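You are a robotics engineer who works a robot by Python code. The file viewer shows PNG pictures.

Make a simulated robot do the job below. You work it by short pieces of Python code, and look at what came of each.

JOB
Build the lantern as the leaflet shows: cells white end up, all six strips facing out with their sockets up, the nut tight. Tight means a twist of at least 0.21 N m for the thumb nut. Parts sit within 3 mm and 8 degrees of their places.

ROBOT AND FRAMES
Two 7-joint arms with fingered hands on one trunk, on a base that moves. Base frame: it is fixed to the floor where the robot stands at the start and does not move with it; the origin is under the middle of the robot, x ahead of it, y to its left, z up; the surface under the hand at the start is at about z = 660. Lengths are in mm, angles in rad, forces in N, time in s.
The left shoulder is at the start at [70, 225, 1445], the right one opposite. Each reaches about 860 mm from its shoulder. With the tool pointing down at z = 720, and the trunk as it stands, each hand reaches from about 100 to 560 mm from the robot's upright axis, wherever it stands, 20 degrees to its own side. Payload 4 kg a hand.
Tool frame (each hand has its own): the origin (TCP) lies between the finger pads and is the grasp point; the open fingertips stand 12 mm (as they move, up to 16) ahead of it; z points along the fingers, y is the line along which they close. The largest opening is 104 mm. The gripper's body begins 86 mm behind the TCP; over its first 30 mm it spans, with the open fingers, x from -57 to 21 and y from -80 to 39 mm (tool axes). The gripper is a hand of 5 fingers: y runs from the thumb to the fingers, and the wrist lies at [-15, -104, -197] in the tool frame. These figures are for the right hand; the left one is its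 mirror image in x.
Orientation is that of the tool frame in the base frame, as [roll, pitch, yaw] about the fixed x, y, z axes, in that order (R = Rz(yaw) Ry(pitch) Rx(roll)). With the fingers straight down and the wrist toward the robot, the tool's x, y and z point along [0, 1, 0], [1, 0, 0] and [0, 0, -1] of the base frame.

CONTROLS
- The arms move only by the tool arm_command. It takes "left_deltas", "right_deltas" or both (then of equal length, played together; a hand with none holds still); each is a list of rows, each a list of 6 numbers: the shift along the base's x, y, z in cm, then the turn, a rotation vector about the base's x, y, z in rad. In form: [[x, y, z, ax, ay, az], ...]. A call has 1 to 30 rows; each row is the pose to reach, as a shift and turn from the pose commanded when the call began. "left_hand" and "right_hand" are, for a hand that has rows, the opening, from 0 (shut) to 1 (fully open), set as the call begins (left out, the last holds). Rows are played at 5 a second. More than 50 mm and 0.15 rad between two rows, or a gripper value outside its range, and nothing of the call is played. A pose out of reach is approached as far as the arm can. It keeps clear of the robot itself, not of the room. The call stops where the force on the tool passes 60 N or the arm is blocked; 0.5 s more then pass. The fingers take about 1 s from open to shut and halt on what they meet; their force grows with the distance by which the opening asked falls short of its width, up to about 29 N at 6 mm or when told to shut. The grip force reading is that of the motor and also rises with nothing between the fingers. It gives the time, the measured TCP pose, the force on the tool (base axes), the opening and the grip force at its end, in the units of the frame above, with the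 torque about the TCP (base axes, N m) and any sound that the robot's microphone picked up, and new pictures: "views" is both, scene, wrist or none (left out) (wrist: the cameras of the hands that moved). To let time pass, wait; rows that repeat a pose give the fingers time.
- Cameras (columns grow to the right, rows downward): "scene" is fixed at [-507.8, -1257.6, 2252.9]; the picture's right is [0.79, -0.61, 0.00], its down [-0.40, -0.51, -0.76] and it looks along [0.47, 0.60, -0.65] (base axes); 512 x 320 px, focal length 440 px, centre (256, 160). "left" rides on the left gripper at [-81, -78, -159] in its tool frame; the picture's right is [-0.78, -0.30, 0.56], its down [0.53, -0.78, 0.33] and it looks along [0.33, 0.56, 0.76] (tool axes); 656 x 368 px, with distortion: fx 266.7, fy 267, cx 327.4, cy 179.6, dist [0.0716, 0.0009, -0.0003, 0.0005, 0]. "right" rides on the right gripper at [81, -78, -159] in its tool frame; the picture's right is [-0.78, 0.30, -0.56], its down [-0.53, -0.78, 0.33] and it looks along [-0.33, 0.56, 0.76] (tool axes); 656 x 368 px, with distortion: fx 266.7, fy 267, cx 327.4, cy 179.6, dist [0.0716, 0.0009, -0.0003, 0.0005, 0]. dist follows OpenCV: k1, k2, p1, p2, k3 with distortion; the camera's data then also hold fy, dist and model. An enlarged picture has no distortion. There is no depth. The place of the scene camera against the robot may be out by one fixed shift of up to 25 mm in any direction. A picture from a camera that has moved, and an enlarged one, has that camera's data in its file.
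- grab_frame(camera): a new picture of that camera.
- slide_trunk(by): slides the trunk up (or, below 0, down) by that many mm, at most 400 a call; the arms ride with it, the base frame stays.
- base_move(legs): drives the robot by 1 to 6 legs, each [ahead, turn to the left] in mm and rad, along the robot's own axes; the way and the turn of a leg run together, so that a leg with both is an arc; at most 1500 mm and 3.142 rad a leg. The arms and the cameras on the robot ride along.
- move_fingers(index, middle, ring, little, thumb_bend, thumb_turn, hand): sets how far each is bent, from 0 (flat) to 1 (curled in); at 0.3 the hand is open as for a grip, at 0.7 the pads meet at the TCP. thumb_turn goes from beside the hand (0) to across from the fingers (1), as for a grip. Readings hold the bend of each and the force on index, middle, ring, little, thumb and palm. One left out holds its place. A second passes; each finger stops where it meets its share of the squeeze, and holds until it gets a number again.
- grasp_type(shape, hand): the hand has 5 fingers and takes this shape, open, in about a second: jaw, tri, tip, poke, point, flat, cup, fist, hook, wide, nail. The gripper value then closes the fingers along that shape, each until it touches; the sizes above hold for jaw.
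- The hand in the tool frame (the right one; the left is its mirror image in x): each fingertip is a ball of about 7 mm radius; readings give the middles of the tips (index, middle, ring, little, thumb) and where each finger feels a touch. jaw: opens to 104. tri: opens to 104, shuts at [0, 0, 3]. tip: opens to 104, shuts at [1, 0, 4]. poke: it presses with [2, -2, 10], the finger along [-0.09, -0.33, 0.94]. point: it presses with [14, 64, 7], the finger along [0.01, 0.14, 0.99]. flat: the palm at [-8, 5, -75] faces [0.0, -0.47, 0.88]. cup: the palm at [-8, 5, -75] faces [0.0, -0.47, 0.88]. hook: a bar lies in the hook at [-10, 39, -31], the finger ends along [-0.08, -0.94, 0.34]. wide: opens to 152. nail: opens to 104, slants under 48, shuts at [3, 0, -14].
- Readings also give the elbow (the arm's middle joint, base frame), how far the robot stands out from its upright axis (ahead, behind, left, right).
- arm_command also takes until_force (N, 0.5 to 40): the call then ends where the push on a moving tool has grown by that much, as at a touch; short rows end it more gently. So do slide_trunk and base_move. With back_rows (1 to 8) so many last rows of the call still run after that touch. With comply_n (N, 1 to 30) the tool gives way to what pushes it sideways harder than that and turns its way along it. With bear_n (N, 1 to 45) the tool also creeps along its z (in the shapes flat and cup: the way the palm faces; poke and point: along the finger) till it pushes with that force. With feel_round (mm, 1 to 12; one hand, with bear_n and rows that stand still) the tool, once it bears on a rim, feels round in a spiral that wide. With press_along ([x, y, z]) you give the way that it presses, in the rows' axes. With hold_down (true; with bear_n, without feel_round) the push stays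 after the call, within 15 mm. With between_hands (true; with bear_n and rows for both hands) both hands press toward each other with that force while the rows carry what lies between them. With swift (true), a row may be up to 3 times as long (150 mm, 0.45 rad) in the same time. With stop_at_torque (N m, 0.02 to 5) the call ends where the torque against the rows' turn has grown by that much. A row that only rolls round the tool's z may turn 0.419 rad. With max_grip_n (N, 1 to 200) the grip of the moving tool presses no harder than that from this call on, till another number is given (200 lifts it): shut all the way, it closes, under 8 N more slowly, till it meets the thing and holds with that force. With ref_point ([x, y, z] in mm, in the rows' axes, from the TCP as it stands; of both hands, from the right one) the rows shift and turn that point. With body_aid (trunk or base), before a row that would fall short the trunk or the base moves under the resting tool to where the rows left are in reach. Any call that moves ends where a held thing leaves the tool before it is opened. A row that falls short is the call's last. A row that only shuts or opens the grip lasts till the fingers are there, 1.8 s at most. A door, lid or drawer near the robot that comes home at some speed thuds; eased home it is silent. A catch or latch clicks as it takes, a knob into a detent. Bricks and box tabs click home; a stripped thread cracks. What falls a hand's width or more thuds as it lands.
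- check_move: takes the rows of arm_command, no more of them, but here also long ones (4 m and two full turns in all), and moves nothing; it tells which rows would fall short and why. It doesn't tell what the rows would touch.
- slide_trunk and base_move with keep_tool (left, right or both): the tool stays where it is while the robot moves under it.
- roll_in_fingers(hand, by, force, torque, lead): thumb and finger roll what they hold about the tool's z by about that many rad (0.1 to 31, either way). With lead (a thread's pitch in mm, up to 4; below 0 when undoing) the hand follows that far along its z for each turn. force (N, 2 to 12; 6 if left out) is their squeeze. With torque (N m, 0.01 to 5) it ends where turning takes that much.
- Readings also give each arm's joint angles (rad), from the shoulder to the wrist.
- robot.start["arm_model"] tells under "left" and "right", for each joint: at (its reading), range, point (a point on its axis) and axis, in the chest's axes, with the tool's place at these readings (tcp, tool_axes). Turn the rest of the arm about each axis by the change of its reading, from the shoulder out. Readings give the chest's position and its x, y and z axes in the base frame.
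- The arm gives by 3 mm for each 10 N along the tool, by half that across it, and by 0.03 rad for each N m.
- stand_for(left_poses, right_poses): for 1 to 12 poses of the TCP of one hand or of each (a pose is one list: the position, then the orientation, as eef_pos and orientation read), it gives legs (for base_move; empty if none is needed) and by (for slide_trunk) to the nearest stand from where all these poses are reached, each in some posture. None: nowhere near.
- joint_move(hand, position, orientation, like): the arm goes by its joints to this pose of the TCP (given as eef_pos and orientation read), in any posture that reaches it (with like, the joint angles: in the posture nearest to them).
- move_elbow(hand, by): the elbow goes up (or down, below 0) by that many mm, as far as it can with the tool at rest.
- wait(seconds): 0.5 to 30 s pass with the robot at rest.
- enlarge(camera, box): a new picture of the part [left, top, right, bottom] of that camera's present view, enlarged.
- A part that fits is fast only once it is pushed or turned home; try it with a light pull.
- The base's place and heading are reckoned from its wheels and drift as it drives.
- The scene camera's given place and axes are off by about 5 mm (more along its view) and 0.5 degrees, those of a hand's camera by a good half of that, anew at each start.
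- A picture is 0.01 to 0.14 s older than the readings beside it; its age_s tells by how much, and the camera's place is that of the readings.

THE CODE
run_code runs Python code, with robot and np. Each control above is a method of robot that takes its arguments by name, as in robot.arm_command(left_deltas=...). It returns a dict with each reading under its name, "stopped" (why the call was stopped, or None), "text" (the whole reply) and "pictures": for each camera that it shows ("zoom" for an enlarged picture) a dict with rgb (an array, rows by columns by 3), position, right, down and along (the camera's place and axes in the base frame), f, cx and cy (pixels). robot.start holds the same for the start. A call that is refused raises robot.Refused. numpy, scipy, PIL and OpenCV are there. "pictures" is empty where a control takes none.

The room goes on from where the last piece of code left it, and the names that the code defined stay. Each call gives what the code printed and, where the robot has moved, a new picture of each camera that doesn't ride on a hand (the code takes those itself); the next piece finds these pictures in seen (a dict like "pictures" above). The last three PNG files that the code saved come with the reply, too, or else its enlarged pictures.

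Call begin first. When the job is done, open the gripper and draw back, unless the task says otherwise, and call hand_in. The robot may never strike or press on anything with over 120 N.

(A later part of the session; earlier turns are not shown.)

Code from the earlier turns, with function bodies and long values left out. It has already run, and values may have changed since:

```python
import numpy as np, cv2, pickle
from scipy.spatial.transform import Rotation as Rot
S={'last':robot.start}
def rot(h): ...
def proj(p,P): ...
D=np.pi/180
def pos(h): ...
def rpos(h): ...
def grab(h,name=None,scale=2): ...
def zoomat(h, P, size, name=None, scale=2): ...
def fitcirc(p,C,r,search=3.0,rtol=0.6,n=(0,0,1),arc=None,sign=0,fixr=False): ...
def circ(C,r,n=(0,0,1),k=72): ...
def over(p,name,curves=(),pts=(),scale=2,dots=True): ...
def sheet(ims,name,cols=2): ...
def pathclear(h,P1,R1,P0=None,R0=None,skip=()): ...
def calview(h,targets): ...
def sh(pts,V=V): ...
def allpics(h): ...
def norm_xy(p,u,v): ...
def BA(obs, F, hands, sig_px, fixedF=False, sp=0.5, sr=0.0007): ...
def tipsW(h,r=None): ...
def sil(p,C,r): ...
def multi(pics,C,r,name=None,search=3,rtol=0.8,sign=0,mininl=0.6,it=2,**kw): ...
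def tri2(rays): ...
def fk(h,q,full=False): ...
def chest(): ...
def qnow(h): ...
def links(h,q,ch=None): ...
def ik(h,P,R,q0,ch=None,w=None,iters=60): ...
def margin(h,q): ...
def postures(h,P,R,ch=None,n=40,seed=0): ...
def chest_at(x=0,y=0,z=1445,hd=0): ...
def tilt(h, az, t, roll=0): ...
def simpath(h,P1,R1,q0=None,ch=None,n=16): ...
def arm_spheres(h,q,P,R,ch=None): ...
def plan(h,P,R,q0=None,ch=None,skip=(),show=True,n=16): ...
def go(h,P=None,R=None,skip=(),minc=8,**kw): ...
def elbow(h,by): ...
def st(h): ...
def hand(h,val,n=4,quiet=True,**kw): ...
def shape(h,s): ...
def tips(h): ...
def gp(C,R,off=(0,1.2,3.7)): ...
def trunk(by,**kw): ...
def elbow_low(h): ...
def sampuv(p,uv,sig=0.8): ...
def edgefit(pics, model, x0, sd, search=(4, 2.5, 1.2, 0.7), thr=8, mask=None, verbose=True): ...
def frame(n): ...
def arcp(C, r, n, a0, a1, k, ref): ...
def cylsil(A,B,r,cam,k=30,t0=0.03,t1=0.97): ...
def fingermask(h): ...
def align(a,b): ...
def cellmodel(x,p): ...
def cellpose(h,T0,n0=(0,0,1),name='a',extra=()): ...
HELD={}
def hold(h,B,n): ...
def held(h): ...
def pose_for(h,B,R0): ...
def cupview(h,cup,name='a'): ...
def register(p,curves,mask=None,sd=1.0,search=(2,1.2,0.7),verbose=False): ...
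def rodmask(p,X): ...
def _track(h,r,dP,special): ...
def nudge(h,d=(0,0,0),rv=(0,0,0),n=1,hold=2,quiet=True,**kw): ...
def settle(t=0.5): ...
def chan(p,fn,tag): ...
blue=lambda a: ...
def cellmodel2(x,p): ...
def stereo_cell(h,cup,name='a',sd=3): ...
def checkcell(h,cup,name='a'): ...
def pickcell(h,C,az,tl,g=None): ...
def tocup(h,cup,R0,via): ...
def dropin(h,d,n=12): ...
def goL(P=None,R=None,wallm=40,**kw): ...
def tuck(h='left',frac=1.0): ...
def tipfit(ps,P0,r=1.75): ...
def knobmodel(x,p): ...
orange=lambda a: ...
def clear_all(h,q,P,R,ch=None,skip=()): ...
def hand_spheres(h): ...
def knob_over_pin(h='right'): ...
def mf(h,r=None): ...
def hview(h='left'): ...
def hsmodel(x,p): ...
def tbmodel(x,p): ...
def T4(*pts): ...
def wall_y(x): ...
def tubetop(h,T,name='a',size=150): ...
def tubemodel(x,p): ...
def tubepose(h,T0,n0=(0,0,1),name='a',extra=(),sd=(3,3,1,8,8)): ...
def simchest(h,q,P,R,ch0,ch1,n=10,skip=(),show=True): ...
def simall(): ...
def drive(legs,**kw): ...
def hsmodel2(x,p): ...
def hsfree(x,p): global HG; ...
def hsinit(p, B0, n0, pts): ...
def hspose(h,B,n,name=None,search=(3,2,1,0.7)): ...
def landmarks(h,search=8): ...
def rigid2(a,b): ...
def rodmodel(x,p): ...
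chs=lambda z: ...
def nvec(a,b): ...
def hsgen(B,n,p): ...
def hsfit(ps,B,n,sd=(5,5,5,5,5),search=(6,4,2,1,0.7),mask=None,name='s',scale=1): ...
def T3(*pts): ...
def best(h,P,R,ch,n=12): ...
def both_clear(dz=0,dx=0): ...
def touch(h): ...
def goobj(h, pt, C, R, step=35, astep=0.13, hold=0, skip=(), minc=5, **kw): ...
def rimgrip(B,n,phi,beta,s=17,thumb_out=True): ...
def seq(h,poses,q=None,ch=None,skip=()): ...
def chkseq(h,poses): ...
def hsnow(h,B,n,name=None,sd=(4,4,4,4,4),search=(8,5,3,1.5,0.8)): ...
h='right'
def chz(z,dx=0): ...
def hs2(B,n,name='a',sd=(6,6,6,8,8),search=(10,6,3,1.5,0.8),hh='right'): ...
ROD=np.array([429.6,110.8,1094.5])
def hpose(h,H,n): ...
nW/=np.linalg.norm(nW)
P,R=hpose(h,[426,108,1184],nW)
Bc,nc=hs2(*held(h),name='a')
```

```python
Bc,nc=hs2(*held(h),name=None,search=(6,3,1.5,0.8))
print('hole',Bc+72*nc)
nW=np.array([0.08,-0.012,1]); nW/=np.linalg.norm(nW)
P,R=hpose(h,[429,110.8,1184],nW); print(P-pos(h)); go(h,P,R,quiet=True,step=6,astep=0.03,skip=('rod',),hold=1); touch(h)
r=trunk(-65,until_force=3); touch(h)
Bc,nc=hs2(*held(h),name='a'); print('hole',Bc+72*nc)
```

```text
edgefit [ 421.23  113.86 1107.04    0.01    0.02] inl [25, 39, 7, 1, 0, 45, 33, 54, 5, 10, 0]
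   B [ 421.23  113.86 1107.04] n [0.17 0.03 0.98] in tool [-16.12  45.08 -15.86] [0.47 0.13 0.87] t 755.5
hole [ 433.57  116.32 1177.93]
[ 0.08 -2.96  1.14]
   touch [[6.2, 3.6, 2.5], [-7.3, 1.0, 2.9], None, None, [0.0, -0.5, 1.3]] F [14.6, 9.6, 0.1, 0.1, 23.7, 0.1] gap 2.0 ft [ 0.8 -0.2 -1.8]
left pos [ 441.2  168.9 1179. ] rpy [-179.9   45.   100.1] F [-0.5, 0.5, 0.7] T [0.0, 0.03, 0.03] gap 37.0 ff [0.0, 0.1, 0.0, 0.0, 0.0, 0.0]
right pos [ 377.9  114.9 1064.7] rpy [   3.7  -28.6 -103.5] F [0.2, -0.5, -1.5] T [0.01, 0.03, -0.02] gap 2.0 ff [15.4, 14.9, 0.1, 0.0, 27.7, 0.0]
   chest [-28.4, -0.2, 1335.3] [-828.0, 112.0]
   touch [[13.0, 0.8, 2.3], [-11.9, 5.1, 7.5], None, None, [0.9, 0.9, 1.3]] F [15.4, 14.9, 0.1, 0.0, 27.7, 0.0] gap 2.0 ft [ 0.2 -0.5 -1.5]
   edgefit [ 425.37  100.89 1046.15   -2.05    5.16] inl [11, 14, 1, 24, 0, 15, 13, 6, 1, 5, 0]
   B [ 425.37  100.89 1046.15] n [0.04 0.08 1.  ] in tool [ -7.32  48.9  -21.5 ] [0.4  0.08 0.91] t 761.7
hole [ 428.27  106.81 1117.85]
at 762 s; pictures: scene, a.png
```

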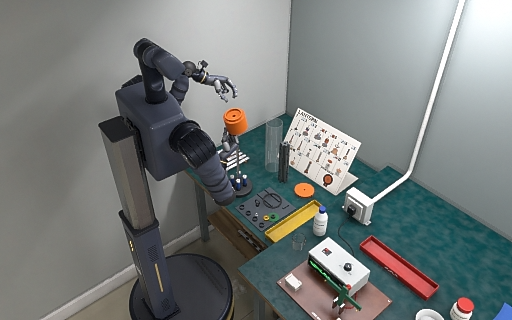

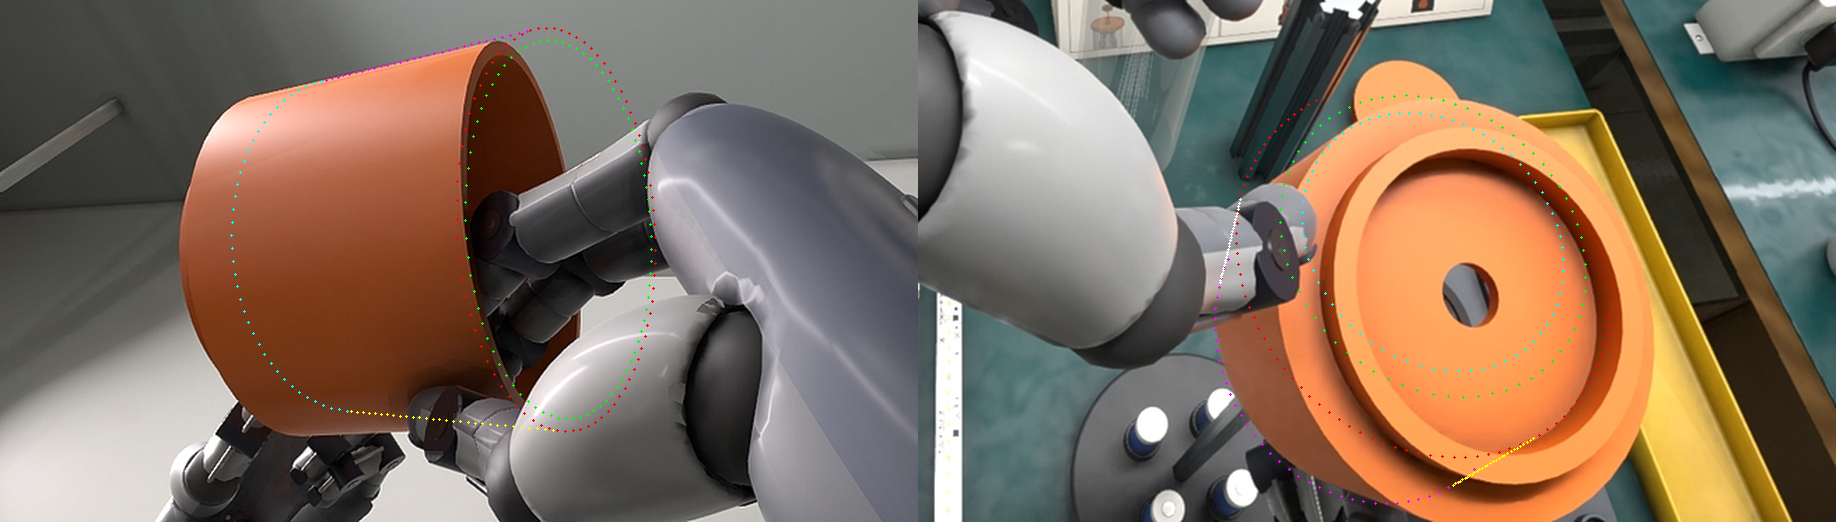

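```python
def hs_multi(B,n,name='a',hh='right',cams=('right','left')):
    ps=[zoomat(c,B+n*(38 if c=='right' else 55),170) for c in cams]
    ms=[fingermask(c) for c in ('right','left')]; mk=lambda p,X: ms[0](p,X)|ms[1](p,X)
    def score(B_,n_):
        s=0
        for p in ps:
            for c in hsgen(B_,n_,p):
                uv=np.atleast_2d(proj(p,c)); t=np.gradient(uv,axis=0); t/=np.linalg.norm(t,axis=1,keepdims=True)+1e-9; nn=np.c_[-t[:,1],t[:,0]]
                G=np.linalg.norm(sampuv(p,uv+1.0*nn)-sampuv(p,uv-1.0*nn),axis=-1); s+=(np.minimum(G,25)*~mk(p,c)).sum()
        return s
    R=rot(hh); piv=pos(hh)+R@[0,1,2]; res=[]
    import io,contextlib
    for a in (-20,-13,-6,0,6,13,20):
        Q=Rot.from_rotvec(R[:,0]*a*D).as_matrix()
        with contextlib.redirect_stdout(io.StringIO()):
            B_,n_=hsfit(ps,piv+Q@(B-piv),Q@n,sd=(5,5,5,6,6),search=(8,5,3,1.5,0.8),mask=mk,name=None)
        res.append((score(B_,n_),B_,n_))
    print([int(r[0]) for r in res]); s,B_,n_=max(res,key=lambda r:r[0])
    B_,n_=hsfit(ps,B_,n_,sd=(5,5,5,6,6),search=(3,1.5,0.8),mask=mk,name=name,scale=1.4); hold(hh,B_,n_)
    print('   B',B_,'n',n_,'in tool',HELD[hh][0],HELD[hh][1],'hole',B_+72*n_); return B_,n_
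HELD[h]=(np.array([-9.25,46.92,-14.02]),np.array([0.53,0.03,0.85])/np.linalg.norm([0.53,0.03,0.85]))
Bc,nc=hs_multi(*held(h)); tips(h); touch(h)
```

```text
[3519, 3585, 5141, 5030, 9385, 9388, 5387]
   edgefit [ 426.99  103.33 1059.01    0.03    0.02] inl [28, 35, 12, 3, 1, 55, 33, 59, 13, 18, 10]
   B [ 426.99  103.33 1059.01] n [-0.21 -0.01  0.98] in tool [-3.58 50.71 -8.98] [ 0.52 -0.15  0.84] hole [ 411.97  102.53 1129.42]
   gap 2.0 tips [[13.2, 4.7, 2.4], [-8.3, 8.3, 2.3], [-25.0, -6.0, -65.3], [-36.3, -4.6, -71.2], [-0.6, -4.5, 1.0]] F [15.4, 14.9, 0.1, 0.0, 27.7, 0.0] bend [0.71, 0.7, 1.0, 1.0, 0.69, 1.0]
   touch [[13.0, 0.8, 2.3], [-11.9, 5.1, 7.5], None, None, [0.9, 0.9, 1.3]] F [15.4, 14.9, 0.1, 0.0, 27.7, 0.0] gap 2.0 ft [ 0.2 -0.5 -1.5]
at 762 s; pictures: a.png
```

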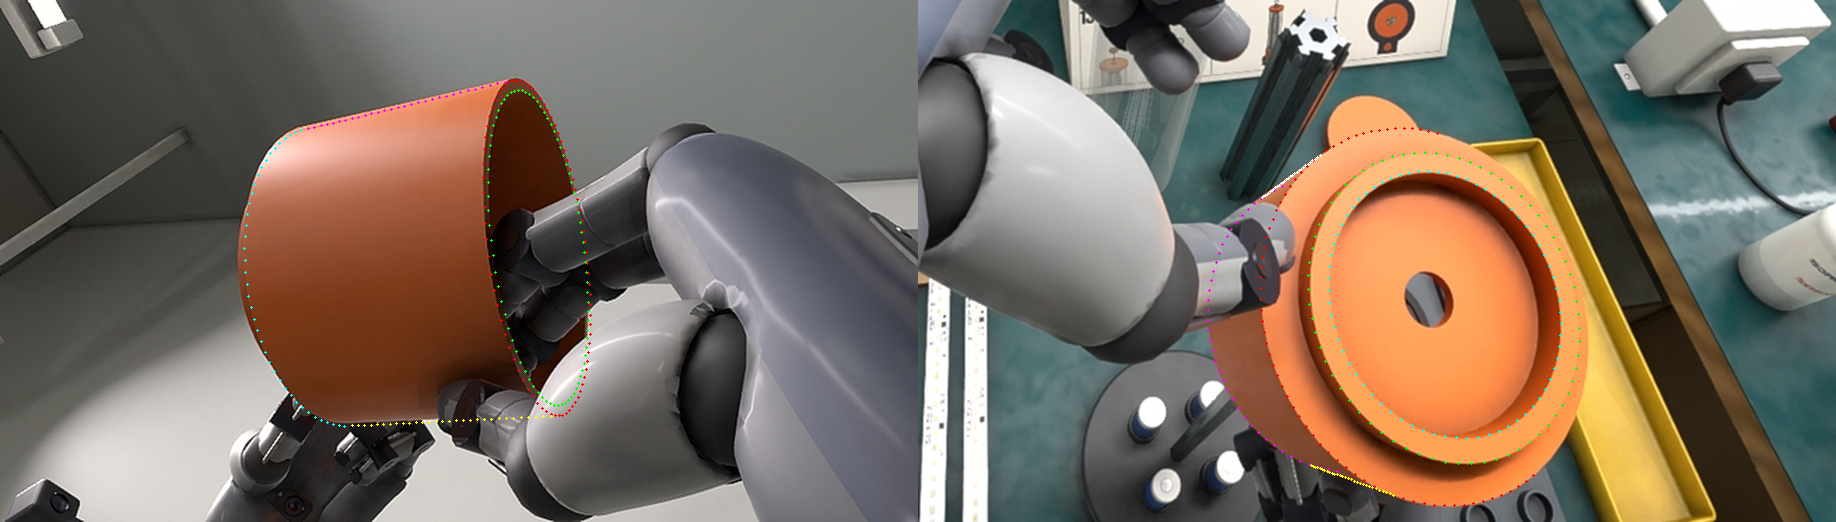

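```python
ims=[]
H0=Bc+72*nc
for i in range(6):
    settle(0.5); p=zoomat('left',H0,130); f=fitcirc(p,H0+11*nc,39.6,search=12,rtol=0.3,n=nc)
    print(S['last']['clock'],f['c'],S['last']['right_fingertips'][:2],S['last']['right_fingertips'][4],S['last']['right_finger forces'],S['last']['right_wrist_torque']); ims.append(p['rgb'])
sheet(ims,'a',3)
```

```text
762.2 [ 407.17  101.18 1139.63] [[13.2, 4.7, 2.4], [-8.2, 8.6, 3.2]] [0.6, -4.3, 1.9] [13.8, 11.9, 0.1, 0.1, 25.7, 0.0] [0.07, 0.03, 0.0]
762.7 [ 409.41  101.69 1140.12] [[11.9, 6.0, 3.4], [-8.2, 8.6, 3.2]] [0.6, -4.3, 1.9] [12.4, 11.3, 0.1, 0.0, 24.0, 0.1] [0.06, 0.02, -0.03]
763.2 [ 412.88  112.05 1140.97] [[9.6, 8.0, 3.9], [-8.4, 4.7, 2.0]] [1.6, -4.2, 0.4] [16.2, 9.8, 0.1, 0.0, 25.3, 0.1] [-0.01, 0.09, 0.05]
763.8 [ 412.25  114.08 1140.86] [[7.2, 8.1, 3.2], [-8.4, 4.7, 2.0]] [3.4, -3.6, 0.6] [14.4, 9.0, 0.1, 0.0, 23.2, 0.0] [0.01, 0.09, 0.01]
764.3 [ 414.66   92.31 1141.13] [[8.0, 6.8, 3.3], [-6.3, 4.6, 1.6]] [3.8, -3.7, 0.8] [14.3, 9.4, 0.1, 0.0, 23.3, 0.1] [-0.02, 0.09, 0.04]
764.8 [ 416.1   114.68 1141.69] [[8.0, 6.8, 3.3], [-6.3, 4.6, 1.6]] [3.8, -3.7, 0.8] [14.3, 10.3, 0.0, 0.0, 24.3, 0.1] [-0.04, 0.06, 0.03]
at 765 s; pictures: scene, a.png
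```

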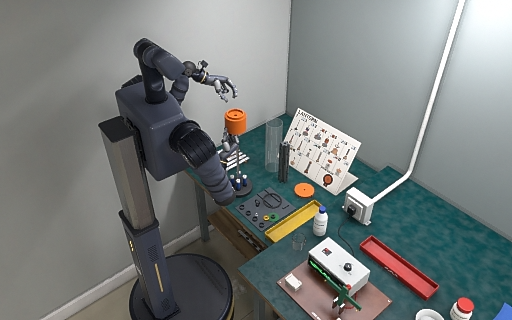

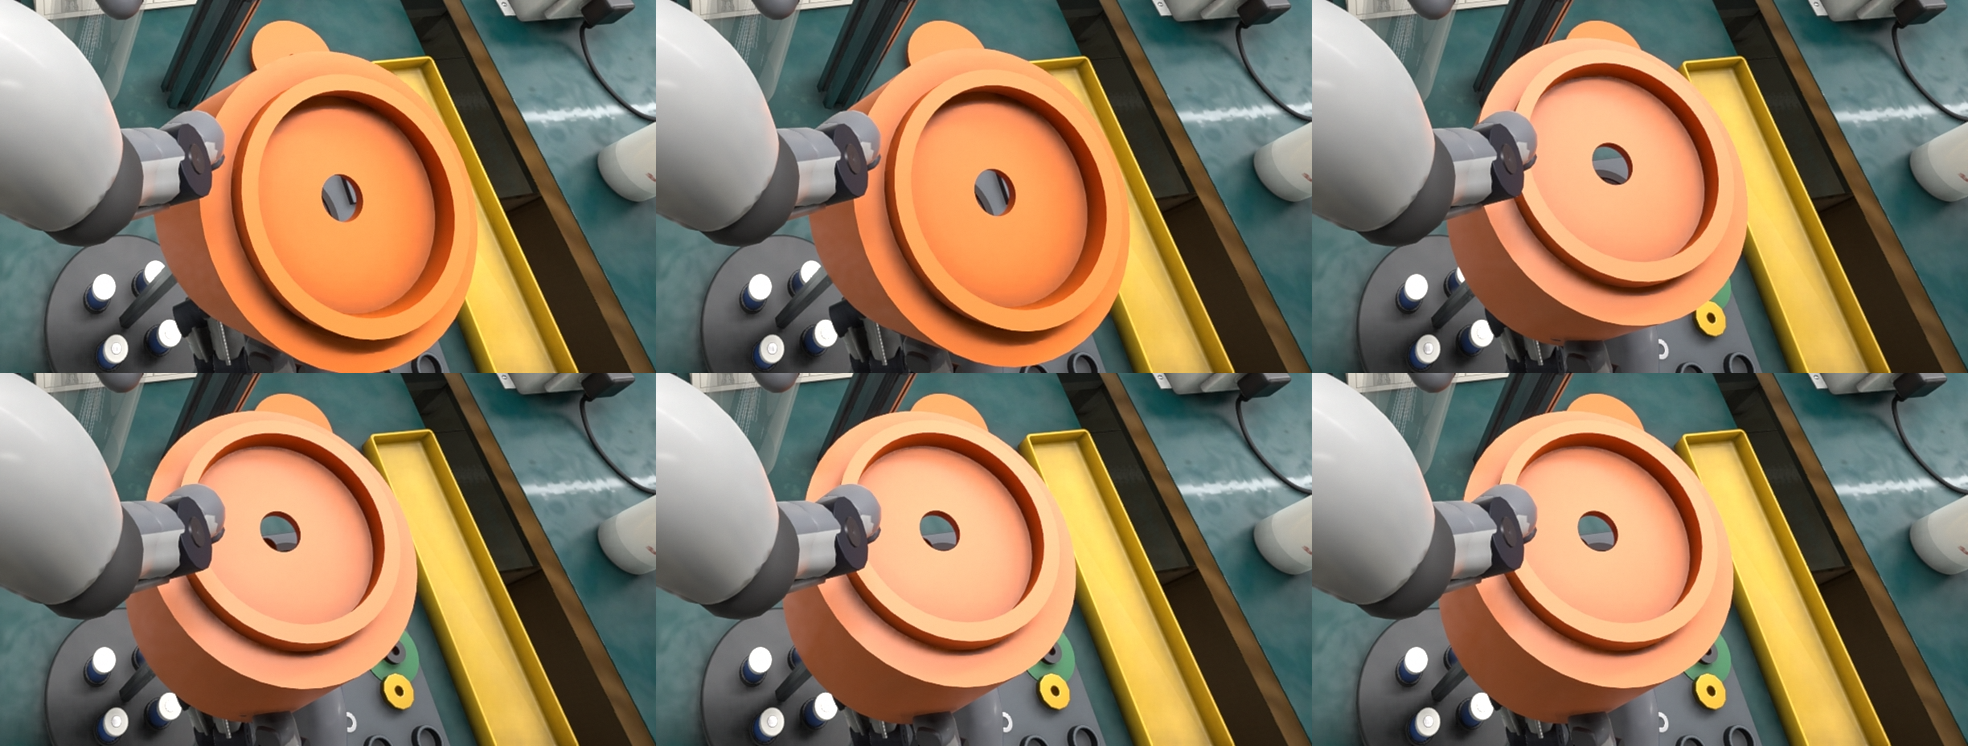

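```python
HELD[h]=(np.array([-13,46,-15.]),np.array([0.5,0.08,0.86])/np.linalg.norm([0.5,0.08,0.86]))
Bc,nc=hs_multi(*held(h),name=None); H=Bc+72*nc
nudge(h,[ROD[0]-H[0],ROD[1]-H[1],1107-H[2]],n=3,hold=1,until_force=3)
Bc,nc=hs_multi(*held(h),name='a'); H=Bc+72*nc; touch(h)
```

```text
[3883, 8726, 8740, 8732, 8702, 3999, 3922]
   edgefit [ 424.17  112.33 1048.26   -0.03    0.01] inl [27, 31, 11, 2, 2, 53, 24, 45, 11, 22, 0]
   B [ 424.17  112.33 1048.26] n [0.05 0.02 1.  ] in tool [-15.84  45.52 -14.2 ] [0.45 0.1  0.89] hole [ 427.55  113.83 1120.17]
[3374, 8641, 8659, 8637, 8634, 4315, 4504]
   edgefit [ 426.01  108.86 1034.87   -0.03   -0.  ] inl [38, 14, 21, 12, 5, 52, 26, 42, 15, 25, 0]
   B [ 426.01  108.86 1034.87] n [0.05 0.02 1.  ] in tool [-15.45  45.63 -14.52] [0.45 0.1  0.89] hole [ 429.36  110.11 1106.78]
   touch [[7.8, 4.3, 2.3], [-3.3, 1.0, 4.3], None, None, [1.8, 0.4, 1.3]] F [14.3, 10.4, 0.1, 0.0, 24.5, 0.1] gap 1.8 ft [ 0.5  0.3 -1.7]
at 766 s; pictures: scene, a.png
```

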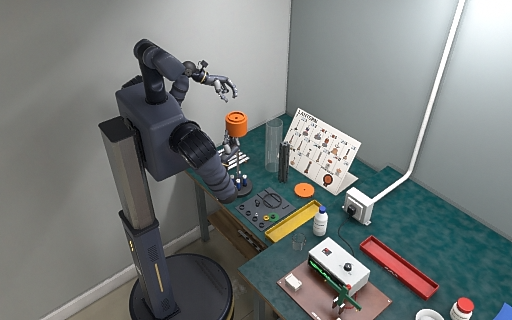

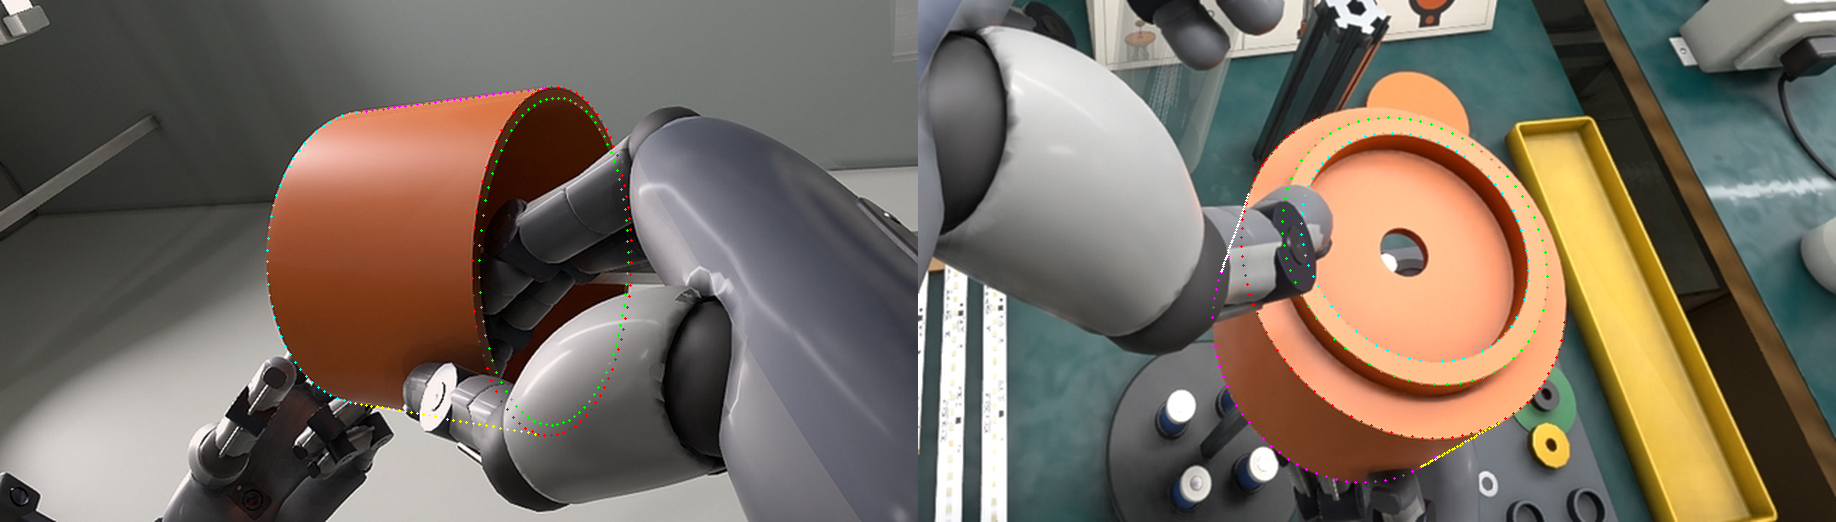

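```python
r=nudge(h,[0.2,0.6,-35],n=7,hold=0,until_force=2.5); touch(h); tips(h)
Bc,nc=hs_multi(*held(h),name='a'); H=Bc+72*nc
```

```text
touch [[8.1, 4.1, 4.0], [-11.9, 0.3, 5.4], None, None, [1.1, -0.1, 1.6]] F [17.1, 7.2, 0.0, 0.0, 24.1, 0.0] gap 3.1 ft [ 0.8  0.4 -1.2]
   gap 3.1 tips [[7.5, 8.1, 2.9], [-10.1, 5.5, 2.3], [-25.0, -6.0, -65.3], [-36.3, -4.6, -71.2], [2.3, -3.4, 0.7]] F [17.1, 7.2, 0.0, 0.0, 24.1, 0.0] bend [0.7, 0.71, 1.0, 1.0, 0.7, 1.0]
[3049, 8409, 8443, 8446, 8433, 3936, 3748]
   edgefit [ 426.95  111.98 1009.24    0.      0.03] inl [37, 23, 15, 1, 0, 39, 50, 55, 7, 27, 0]
   B [ 426.95  111.98 1009.24] n [ 0.05 -0.02  1.  ] in tool [-18.14  45.02 -13.69] [0.48 0.11 0.87] hole [ 430.66  110.89 1081.14]
at 768 s; pictures: scene, a.png
```

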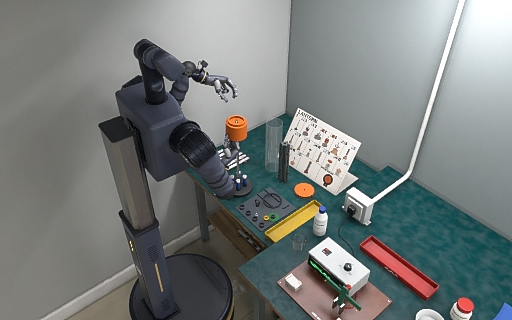

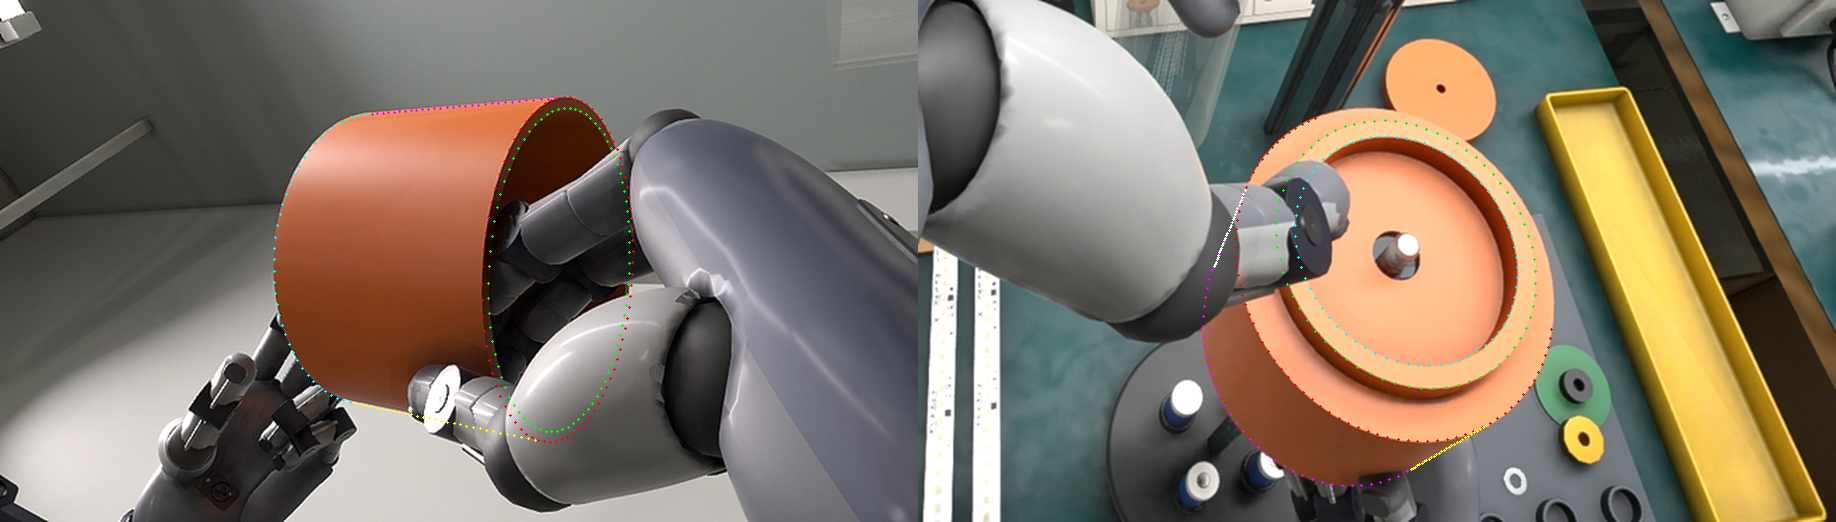

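```python
st(h); print(pos(h),rpos(h))
trunk(-28); 
def holecheck(H,n=(0,0,1),cam='left',name='a',rh=7.5):
    p=zoomat(cam,H+np.array([0,0,8]),50); f=fitcirc(p,H,rh,search=4,rtol=0.15,n=n)
    over(p,name,[circ(f['c'],rh,n),circ([ROD[0],ROD[1],1042],6.93),circ(ROD,4)],scale=1.6); print('   hole',f['c'],'off rod',f['c'][:2]-ROD[:2]); return f['c']
Bc,nc=hs_multi(*held(h),name=None); H=holecheck(Bc+72*nc,nc); touch(h)
```

```text
right q [ 0.4  -0.11 -1.47  0.76  0.97  1.59  1.75] elbow [167.8, -171.5, 1034.6] out [526.0, 270.0, 405.0, 308.0] chest [-29.2, -0.2, 1333.1]
[ 379.9  112.2 1027.4] [ 379.9  112.2 1027.4]
left pos [ 440.8  169.2 1153. ] rpy [-179.9   45.   100.1] F [0.6, 0.1, 0.1] T [-0.02, 0.01, 0.0] gap 37.0 ff [0.1, 0.0, 0.0, 0.0, 0.0, 0.0]
right pos [ 379.5  112.1 1001.1] rpy [   3.6  -28.5 -103.6] F [-0.4, -0.5, -2.0] T [-0.01, 0.05, 0.0] gap 2.5 ff [16.2, 8.9, 0.0, 0.0, 24.9, 0.0]
   chest [-30.1, 0.3, 1306.3] [-800.0, 140.0]
[3318, 8411, 8404, 8400, 8396, 4172, 4262]
   edgefit [426.73 109.42 981.74  -0.02  -0.01] inl [25, 23, 10, 19, 0, 45, 48, 56, 8, 7, 0]
   B [426.73 109.42 981.74] n [ 0.05 -0.01  1.  ] in tool [-16.22  45.49 -15.15] [0.48 0.11 0.87] hole [ 430.63  108.47 1053.62]
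   hole [ 430.49  108.3  1053.63] off rod [ 0.89 -2.5 ]
   touch [[7.8, 4.3, 2.8], [-7.1, 0.4, 1.9], None, None, [1.2, 0.6, 0.4]] F [16.2, 8.9, 0.0, 0.0, 24.9, 0.0] gap 2.5 ft [-0.4 -0.5 -2. ]
at 769 s; pictures: scene, a.png
```

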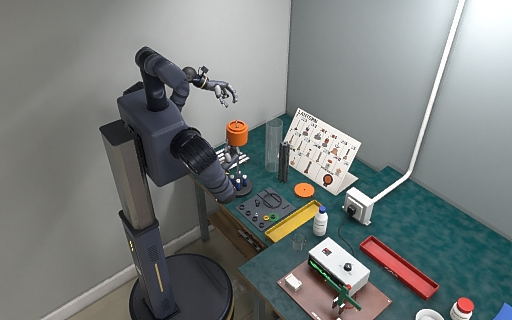

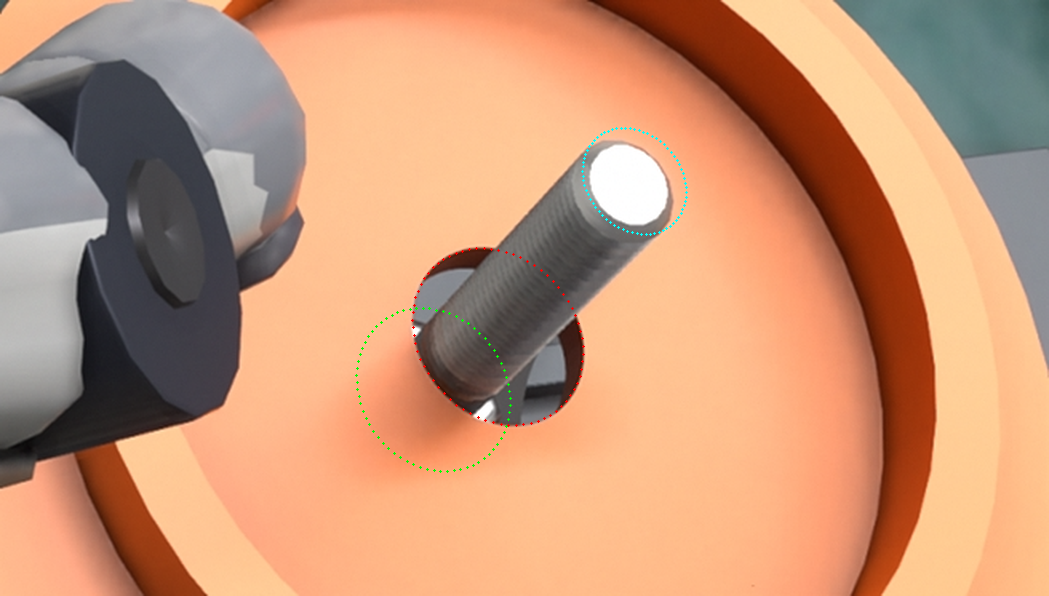

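```python
nudge(h,(-1.1,2.6,25),n=3,hold=0); trunk(-28)
Bc,nc=hs_multi(*held(h),name=None); H=holecheck(Bc+72*nc,nc); touch(h); st(h)
```

```text
left pos [ 440.9  169.  1125.7] rpy [-179.9   45.   100.1] F [-0.5, 0.4, 0.0] T [0.03, -0.01, 0.0] gap 37.0 ff [0.0, 0.0, 0.0, 0.1, 0.0, 0.0]
right pos [378.4 115.  998.4] rpy [   3.7  -28.8 -103.6] F [0.1, 0.2, -1.8] T [0.01, 0.09, 0.02] gap 2.5 ff [16.4, 9.6, 0.1, 0.0, 25.0, 0.0]
   chest [-30.0, -0.5, 1278.7] [-772.0, 168.0]
[3503, 8843, 8846, 8843, 8845, 4219, 4333]
   edgefit [425.47 111.39 979.79   0.     0.01] inl [36, 20, 38, 29, 7, 51, 49, 60, 16, 28, 0]
   B [425.47 111.39 979.79] n [ 0.04 -0.03  1.  ] in tool [-15.38  45.77 -14.77] [0.49 0.11 0.86] hole [ 428.71  109.41 1051.69]
   hole [ 428.67  109.24 1051.69] off rod [-0.93 -1.56]
   touch [[8.6, 3.2, 3.1], [-8.1, 1.5, 3.9], None, None, [1.2, -0.9, 0.7]] F [16.4, 9.6, 0.1, 0.0, 25.0, 0.0] gap 2.5 ft [ 0.1  0.2 -1.8]
    right q [ 0.41 -0.05 -1.48  0.92  0.99  1.52  1.66] elbow [168.5, -192.6, 978.4] out [526.0, 270.0, 405.0, 308.0] chest [-30.0, -0.5, 1278.7]
at 771 s; pictures: scene, a.png
```

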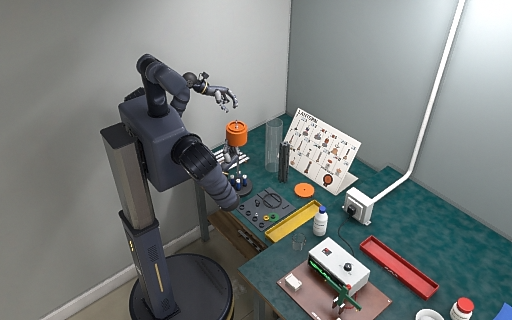

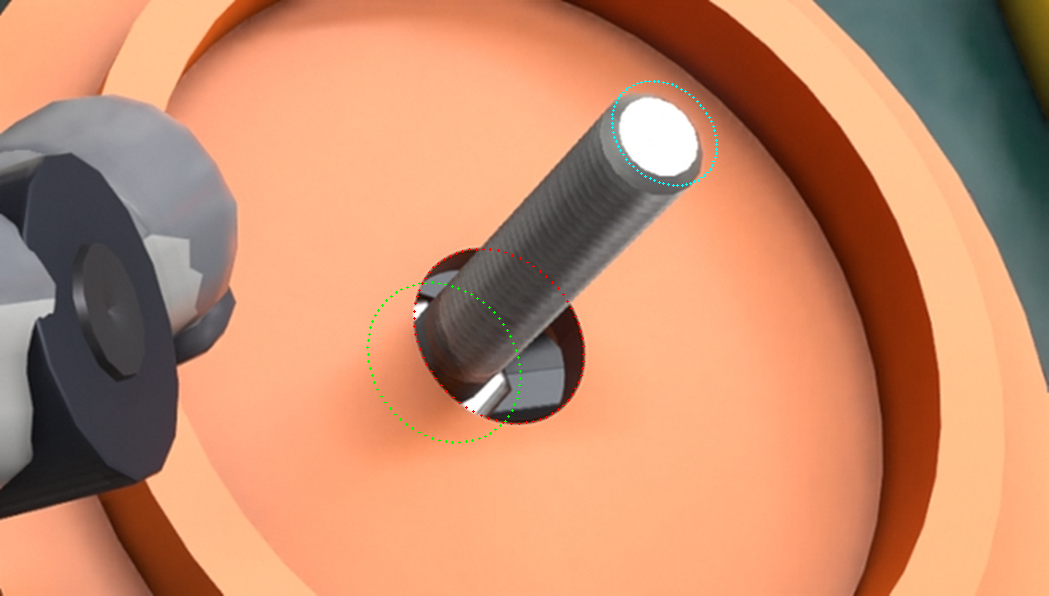

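```python
nudge(h,(0.8,1.7,-3),n=1,hold=2)
Bc,nc=hs_multi(*held(h),name=None); H=holecheck(Bc+72*nc,nc,name=None)
d=np.array([429.5,110.9])-H[:2]
if np.linalg.norm(d)>0.4: nudge(h,(d[0],d[1],0),n=1,hold=1)
r=nudge(h,(0,0,-14),n=7,hold=0,until_force=2); touch(h)
Bc,nc=hs_multi(*held(h),name='b'); H=holecheck(Bc+72*nc,nc)
```

```text
[2861, 3682, 8442, 8444, 8447, 8438, 4347]
   edgefit [427.84 114.53 979.04  -0.01   0.01] inl [39, 14, 31, 29, 3, 41, 44, 58, 12, 18, 1]
   B [427.84 114.53 979.04] n [-0.03 -0.04  1.  ] in tool [-15.78  47.1  -11.87] [0.52 0.04 0.85] hole [ 426.    111.88 1050.97]
   hole [ 425.91  111.81 1050.97] off rod [-3.69  1.01]
STOPPED stopped in row 3 (right hand): the force on the tool changed by as much as was asked; the commanded pose now lies on the row's line, as far along as the tool got
   touch [[6.2, 4.3, 2.2], [-13.0, 2.4, 5.8], None, None, [-0.8, 0.1, 1.2]] F [15.7, 11.3, 0.0, 0.0, 24.1, 0.0] gap 2.6 ft [-0.2 -1.1 -0.6]
[3612, 8608, 8612, 8610, 8610, 4407, 3896]
   edgefit [431.31 113.7  977.24  -0.    -0.  ] inl [40, 20, 16, 29, 3, 43, 44, 60, 12, 4, 5]
   B [431.31 113.7  977.24] n [-0.03 -0.05  1.  ] in tool [-15.79  47.2  -11.37] [0.53 0.03 0.85] hole [ 429.11  110.08 1049.12]
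   hole [ 429.06  109.86 1049.11] off rod [-0.54 -0.94]
at 773 s; pictures: scene, b.png, a.png
```

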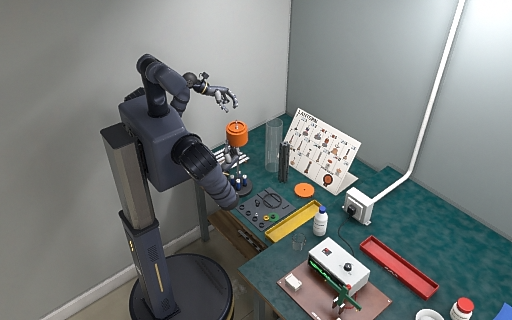

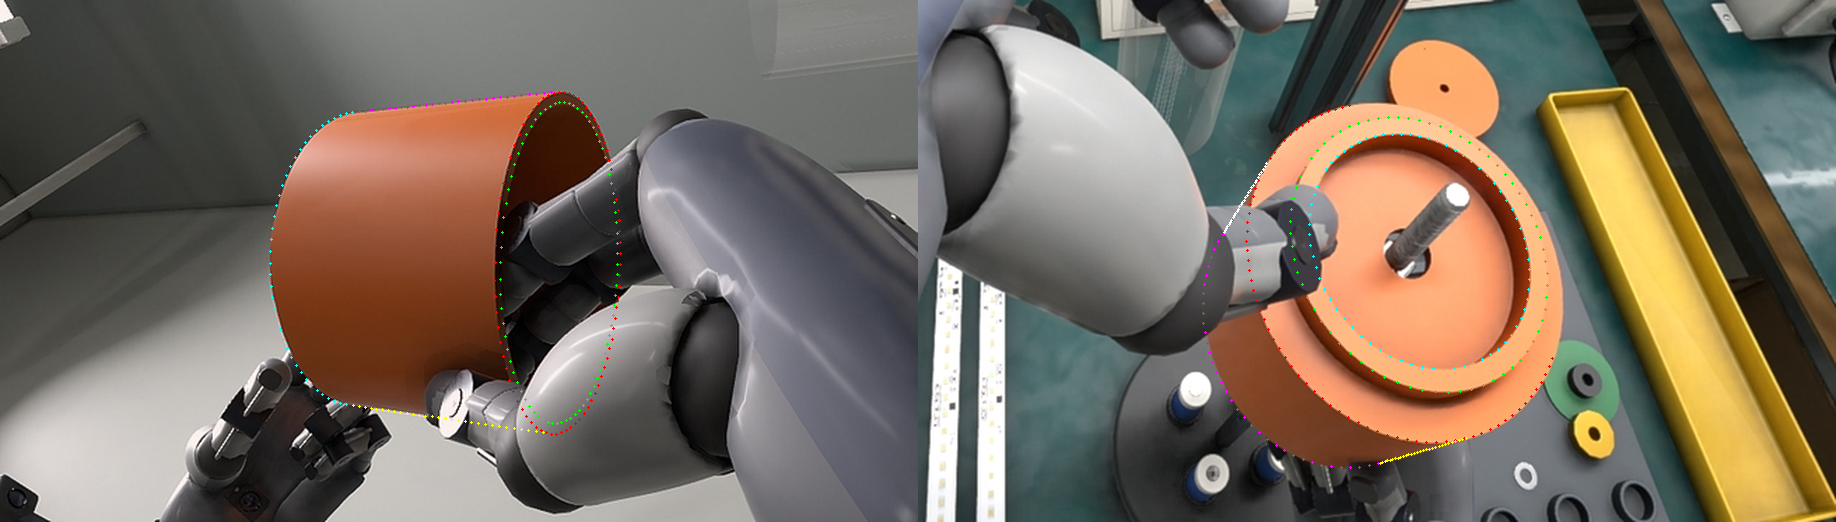

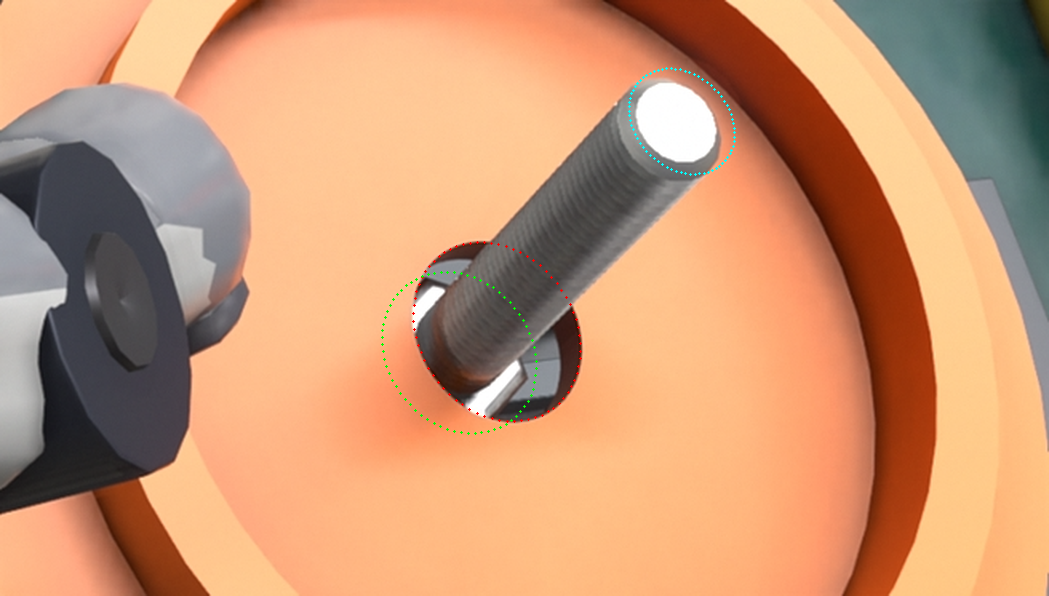

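```python
nW=np.array([0.02,-0.02,1]); nW/=np.linalg.norm(nW)
P,R=hpose(h,[429.6,111.0,1050.5],nW); print(P-pos(h))
go(h,P,R,quiet=True,skip=('rod',),step=3,astep=0.02,hold=2); print(mf(h))
Bc,nc=hs_multi(*held(h),name=None); H=holecheck(Bc+72*nc,nc,name=None)
d=np.array([429.5,110.9])-H[:2]
if np.linalg.norm(d)>0.4: nudge(h,(d[0],d[1],0),n=1,hold=1)
r=nudge(h,(0,0,-14),n=7,hold=0,until_force=3); touch(h)
Bc,nc=hs_multi(*held(h),name='b'); H=holecheck(Bc+72*nc,nc)
```

```text
[-2.34 -0.84  3.67]
[ 0.3   0.09 -1.15]
[3485, 8580, 8525, 8531, 8532, 4223, 3950]
   edgefit [428.96 112.61 979.48  -0.01   0.05] inl [40, 21, 13, 1, 2, 38, 44, 58, 9, 23, 0]
   B [428.96 112.61 979.48] n [-0.   -0.02  1.  ] in tool [-15.78  47.86 -10.76] [0.52 0.02 0.85] hole [ 428.92  111.5  1051.47]
   hole [ 428.91  111.4  1051.47] off rod [-0.69  0.6 ]
   touch [[10.0, 3.1, 2.4], [-13.5, 2.3, 5.6], None, None, [-1.3, 0.5, 2.5]] F [16.7, 9.4, 0.0, 0.0, 24.3, 0.0] gap 2.2 ft [ 1.7  1.2 -1.4]
[3104, 3468, 8648, 8651, 8647, 4382, 4139]
   edgefit [428.84 108.84 966.05  -0.    -0.  ] inl [40, 19, 37, 29, 9, 31, 48, 58, 13, 8, 0]
   B [428.84 108.84 966.05] n [-0.    0.02  1.  ] in tool [-12.59  47.83 -11.74] [0.5  0.01 0.87] hole [ 428.69  110.26 1038.03]
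   hole [ 428.71  110.03 1038.04] off rod [-0.89 -0.77]
at 776 s; pictures: scene, b.png, a.png
```

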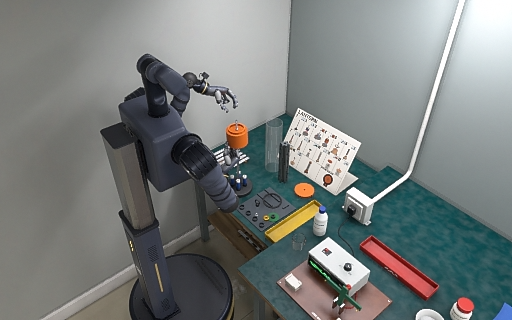

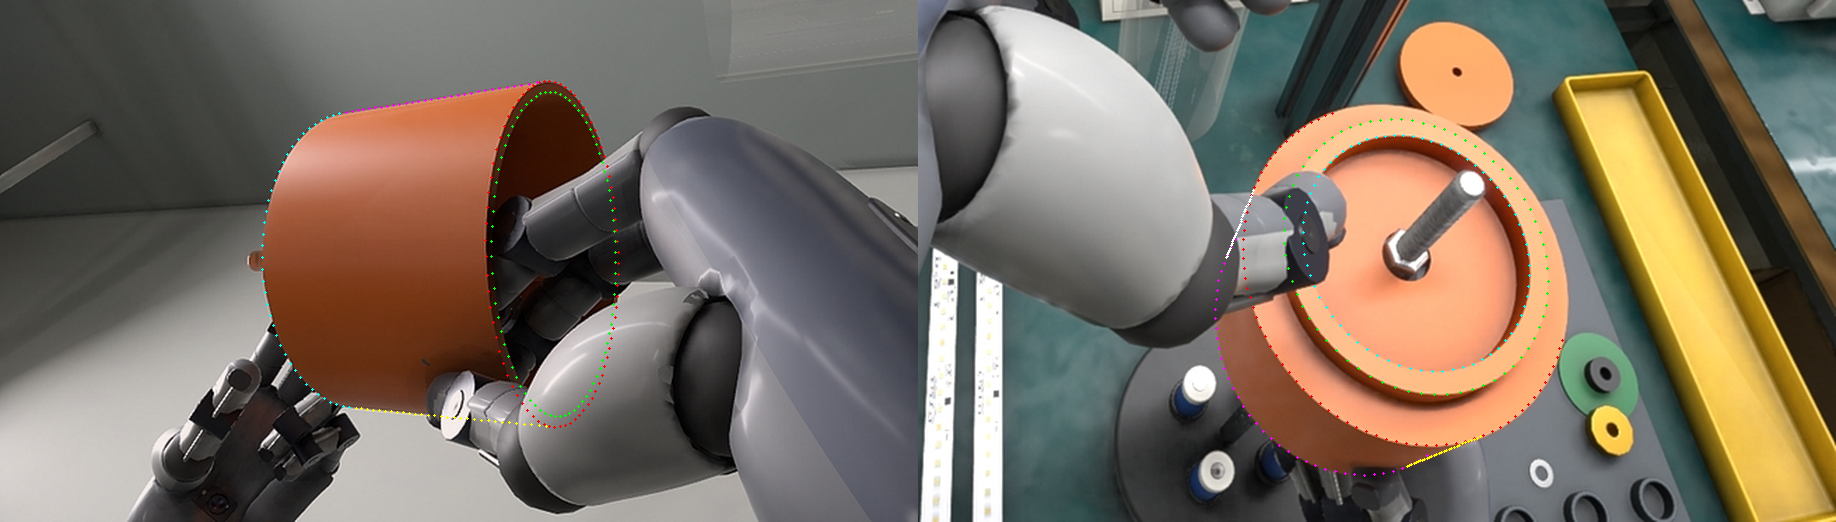

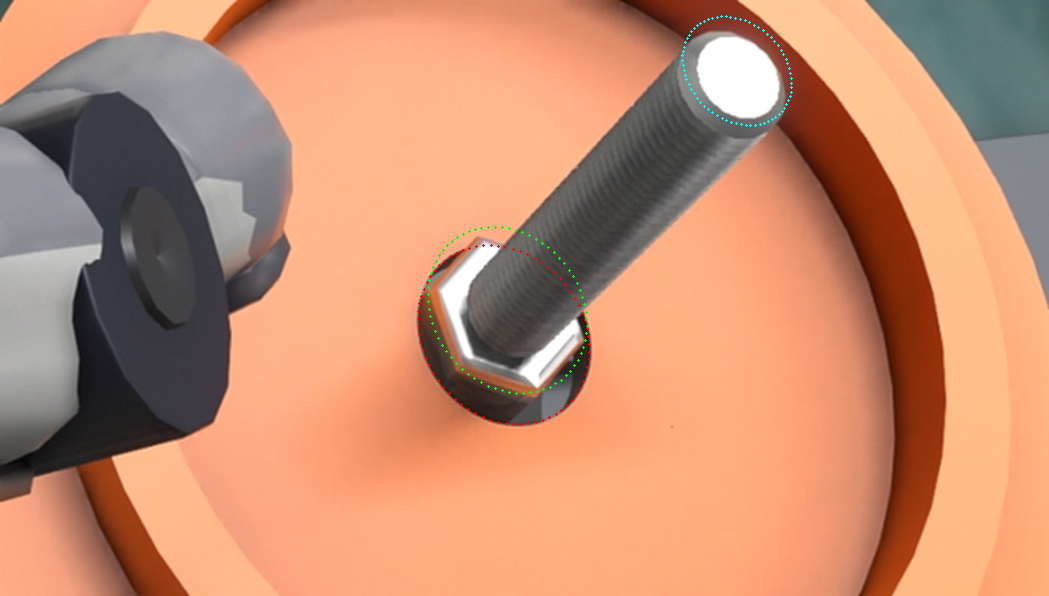

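```python
nudge(h,(0.4,0.4,0),n=1,hold=1)
r=trunk(-62,until_force=4); touch(h)
shape('left','tip'); hand('left',0.77,n=3); tips('left'); hand('left',0.92,n=3); tips('left')
Bc,nc=hs_multi(*held(h),name='b'); touch(h); st('left'); st('right')
zoomat('scene',[400,100,900],420,'a',1.5);
```

```text
left pos [ 441.3  169.1 1062.1] rpy [-179.9   45.   100.1] F [-0.3, 0.4, -0.5] T [-0.01, 0.01, 0.03] gap 37.0 ff [0.1, 0.1, 0.0, 0.0, 0.0, 0.1]
right pos [381.2 112.9 921.3] rpy [   0.9  -30.8 -102.2] F [0.3, 1.9, -1.7] T [-0.05, 0.08, 0.04] gap 1.5 ff [15.3, 11.5, 0.0, 0.0, 26.2, 0.1]
   chest [-29.1, -0.1, 1218.1] [-712.0, 228.0]
   touch [[9.4, 1.9, 2.7], [-6.1, 0.5, 2.8], None, None, [0.0, -0.4, 1.9]] F [15.3, 11.5, 0.0, 0.0, 26.2, 0.1] gap 1.5 ft [ 0.3  1.9 -1.7]
   gap 80.4 tips [[0.4, 46.8, 4.1], [8.1, -3.6, -47.0], [24.6, -6.8, -56.4], [36.6, -8.0, -62.4], [0.3, -46.9, 2.5]] F [0.0, 0.1, 0.0, 0.0, 0.0, 0.1] bend [0.39, 0.93, 0.95, 0.96, 0.39, 0.99]
   gap 95.2 tips [[-0.1, 54.0, 4.3], [8.1, -3.6, -47.0], [24.6, -6.8, -56.4], [36.6, -8.0, -62.4], [-0.1, -55.9, 3.2]] F [0.0, 0.0, 0.0, 0.0, 0.0, 0.0] bend [0.34, 0.93, 0.95, 0.96, 0.33, 0.98]
[6705, 8319, 8301, 8315, 8324, 4152, 3891]
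   edgefit [428.15 105.49 902.7    0.01   0.01] inl [40, 12, 23, 11, 0, 24, 42, 48, 13, 25, 0]
   B [428.15 105.49 902.7 ] n [0.02 0.06 1.  ] in tool [-10.57  47.32 -14.96] [0.45 0.02 0.89] hole [429.91 109.93 974.54]
   touch [[7.8, 2.8, 3.1], [-7.4, 1.2, 1.6], None, None, [-0.5, -0.4, 1.6]] F [15.4, 8.8, 0.0, 0.0, 24.2, 0.0] gap 2.8 ft [-0.25  0.81 -1.13]
    left q [ 0.3   0.35  0.14  2.36  0.84 -1.68  0.9 ] elbow [152.9, 338.5, 926.4] out [532.0, 270.0, 405.0, 308.0] chest [-29.3, -0.2, 1218.1]
    right q [ 0.39 -0.04 -1.47  0.91  1.    1.5   1.67] elbow [165.4, -192.1, 915.7] out [532.0, 270.0, 405.0, 308.0] chest [-29.3, -0.2, 1218.1]
at 787 s; pictures: scene, b.png, a.png
```

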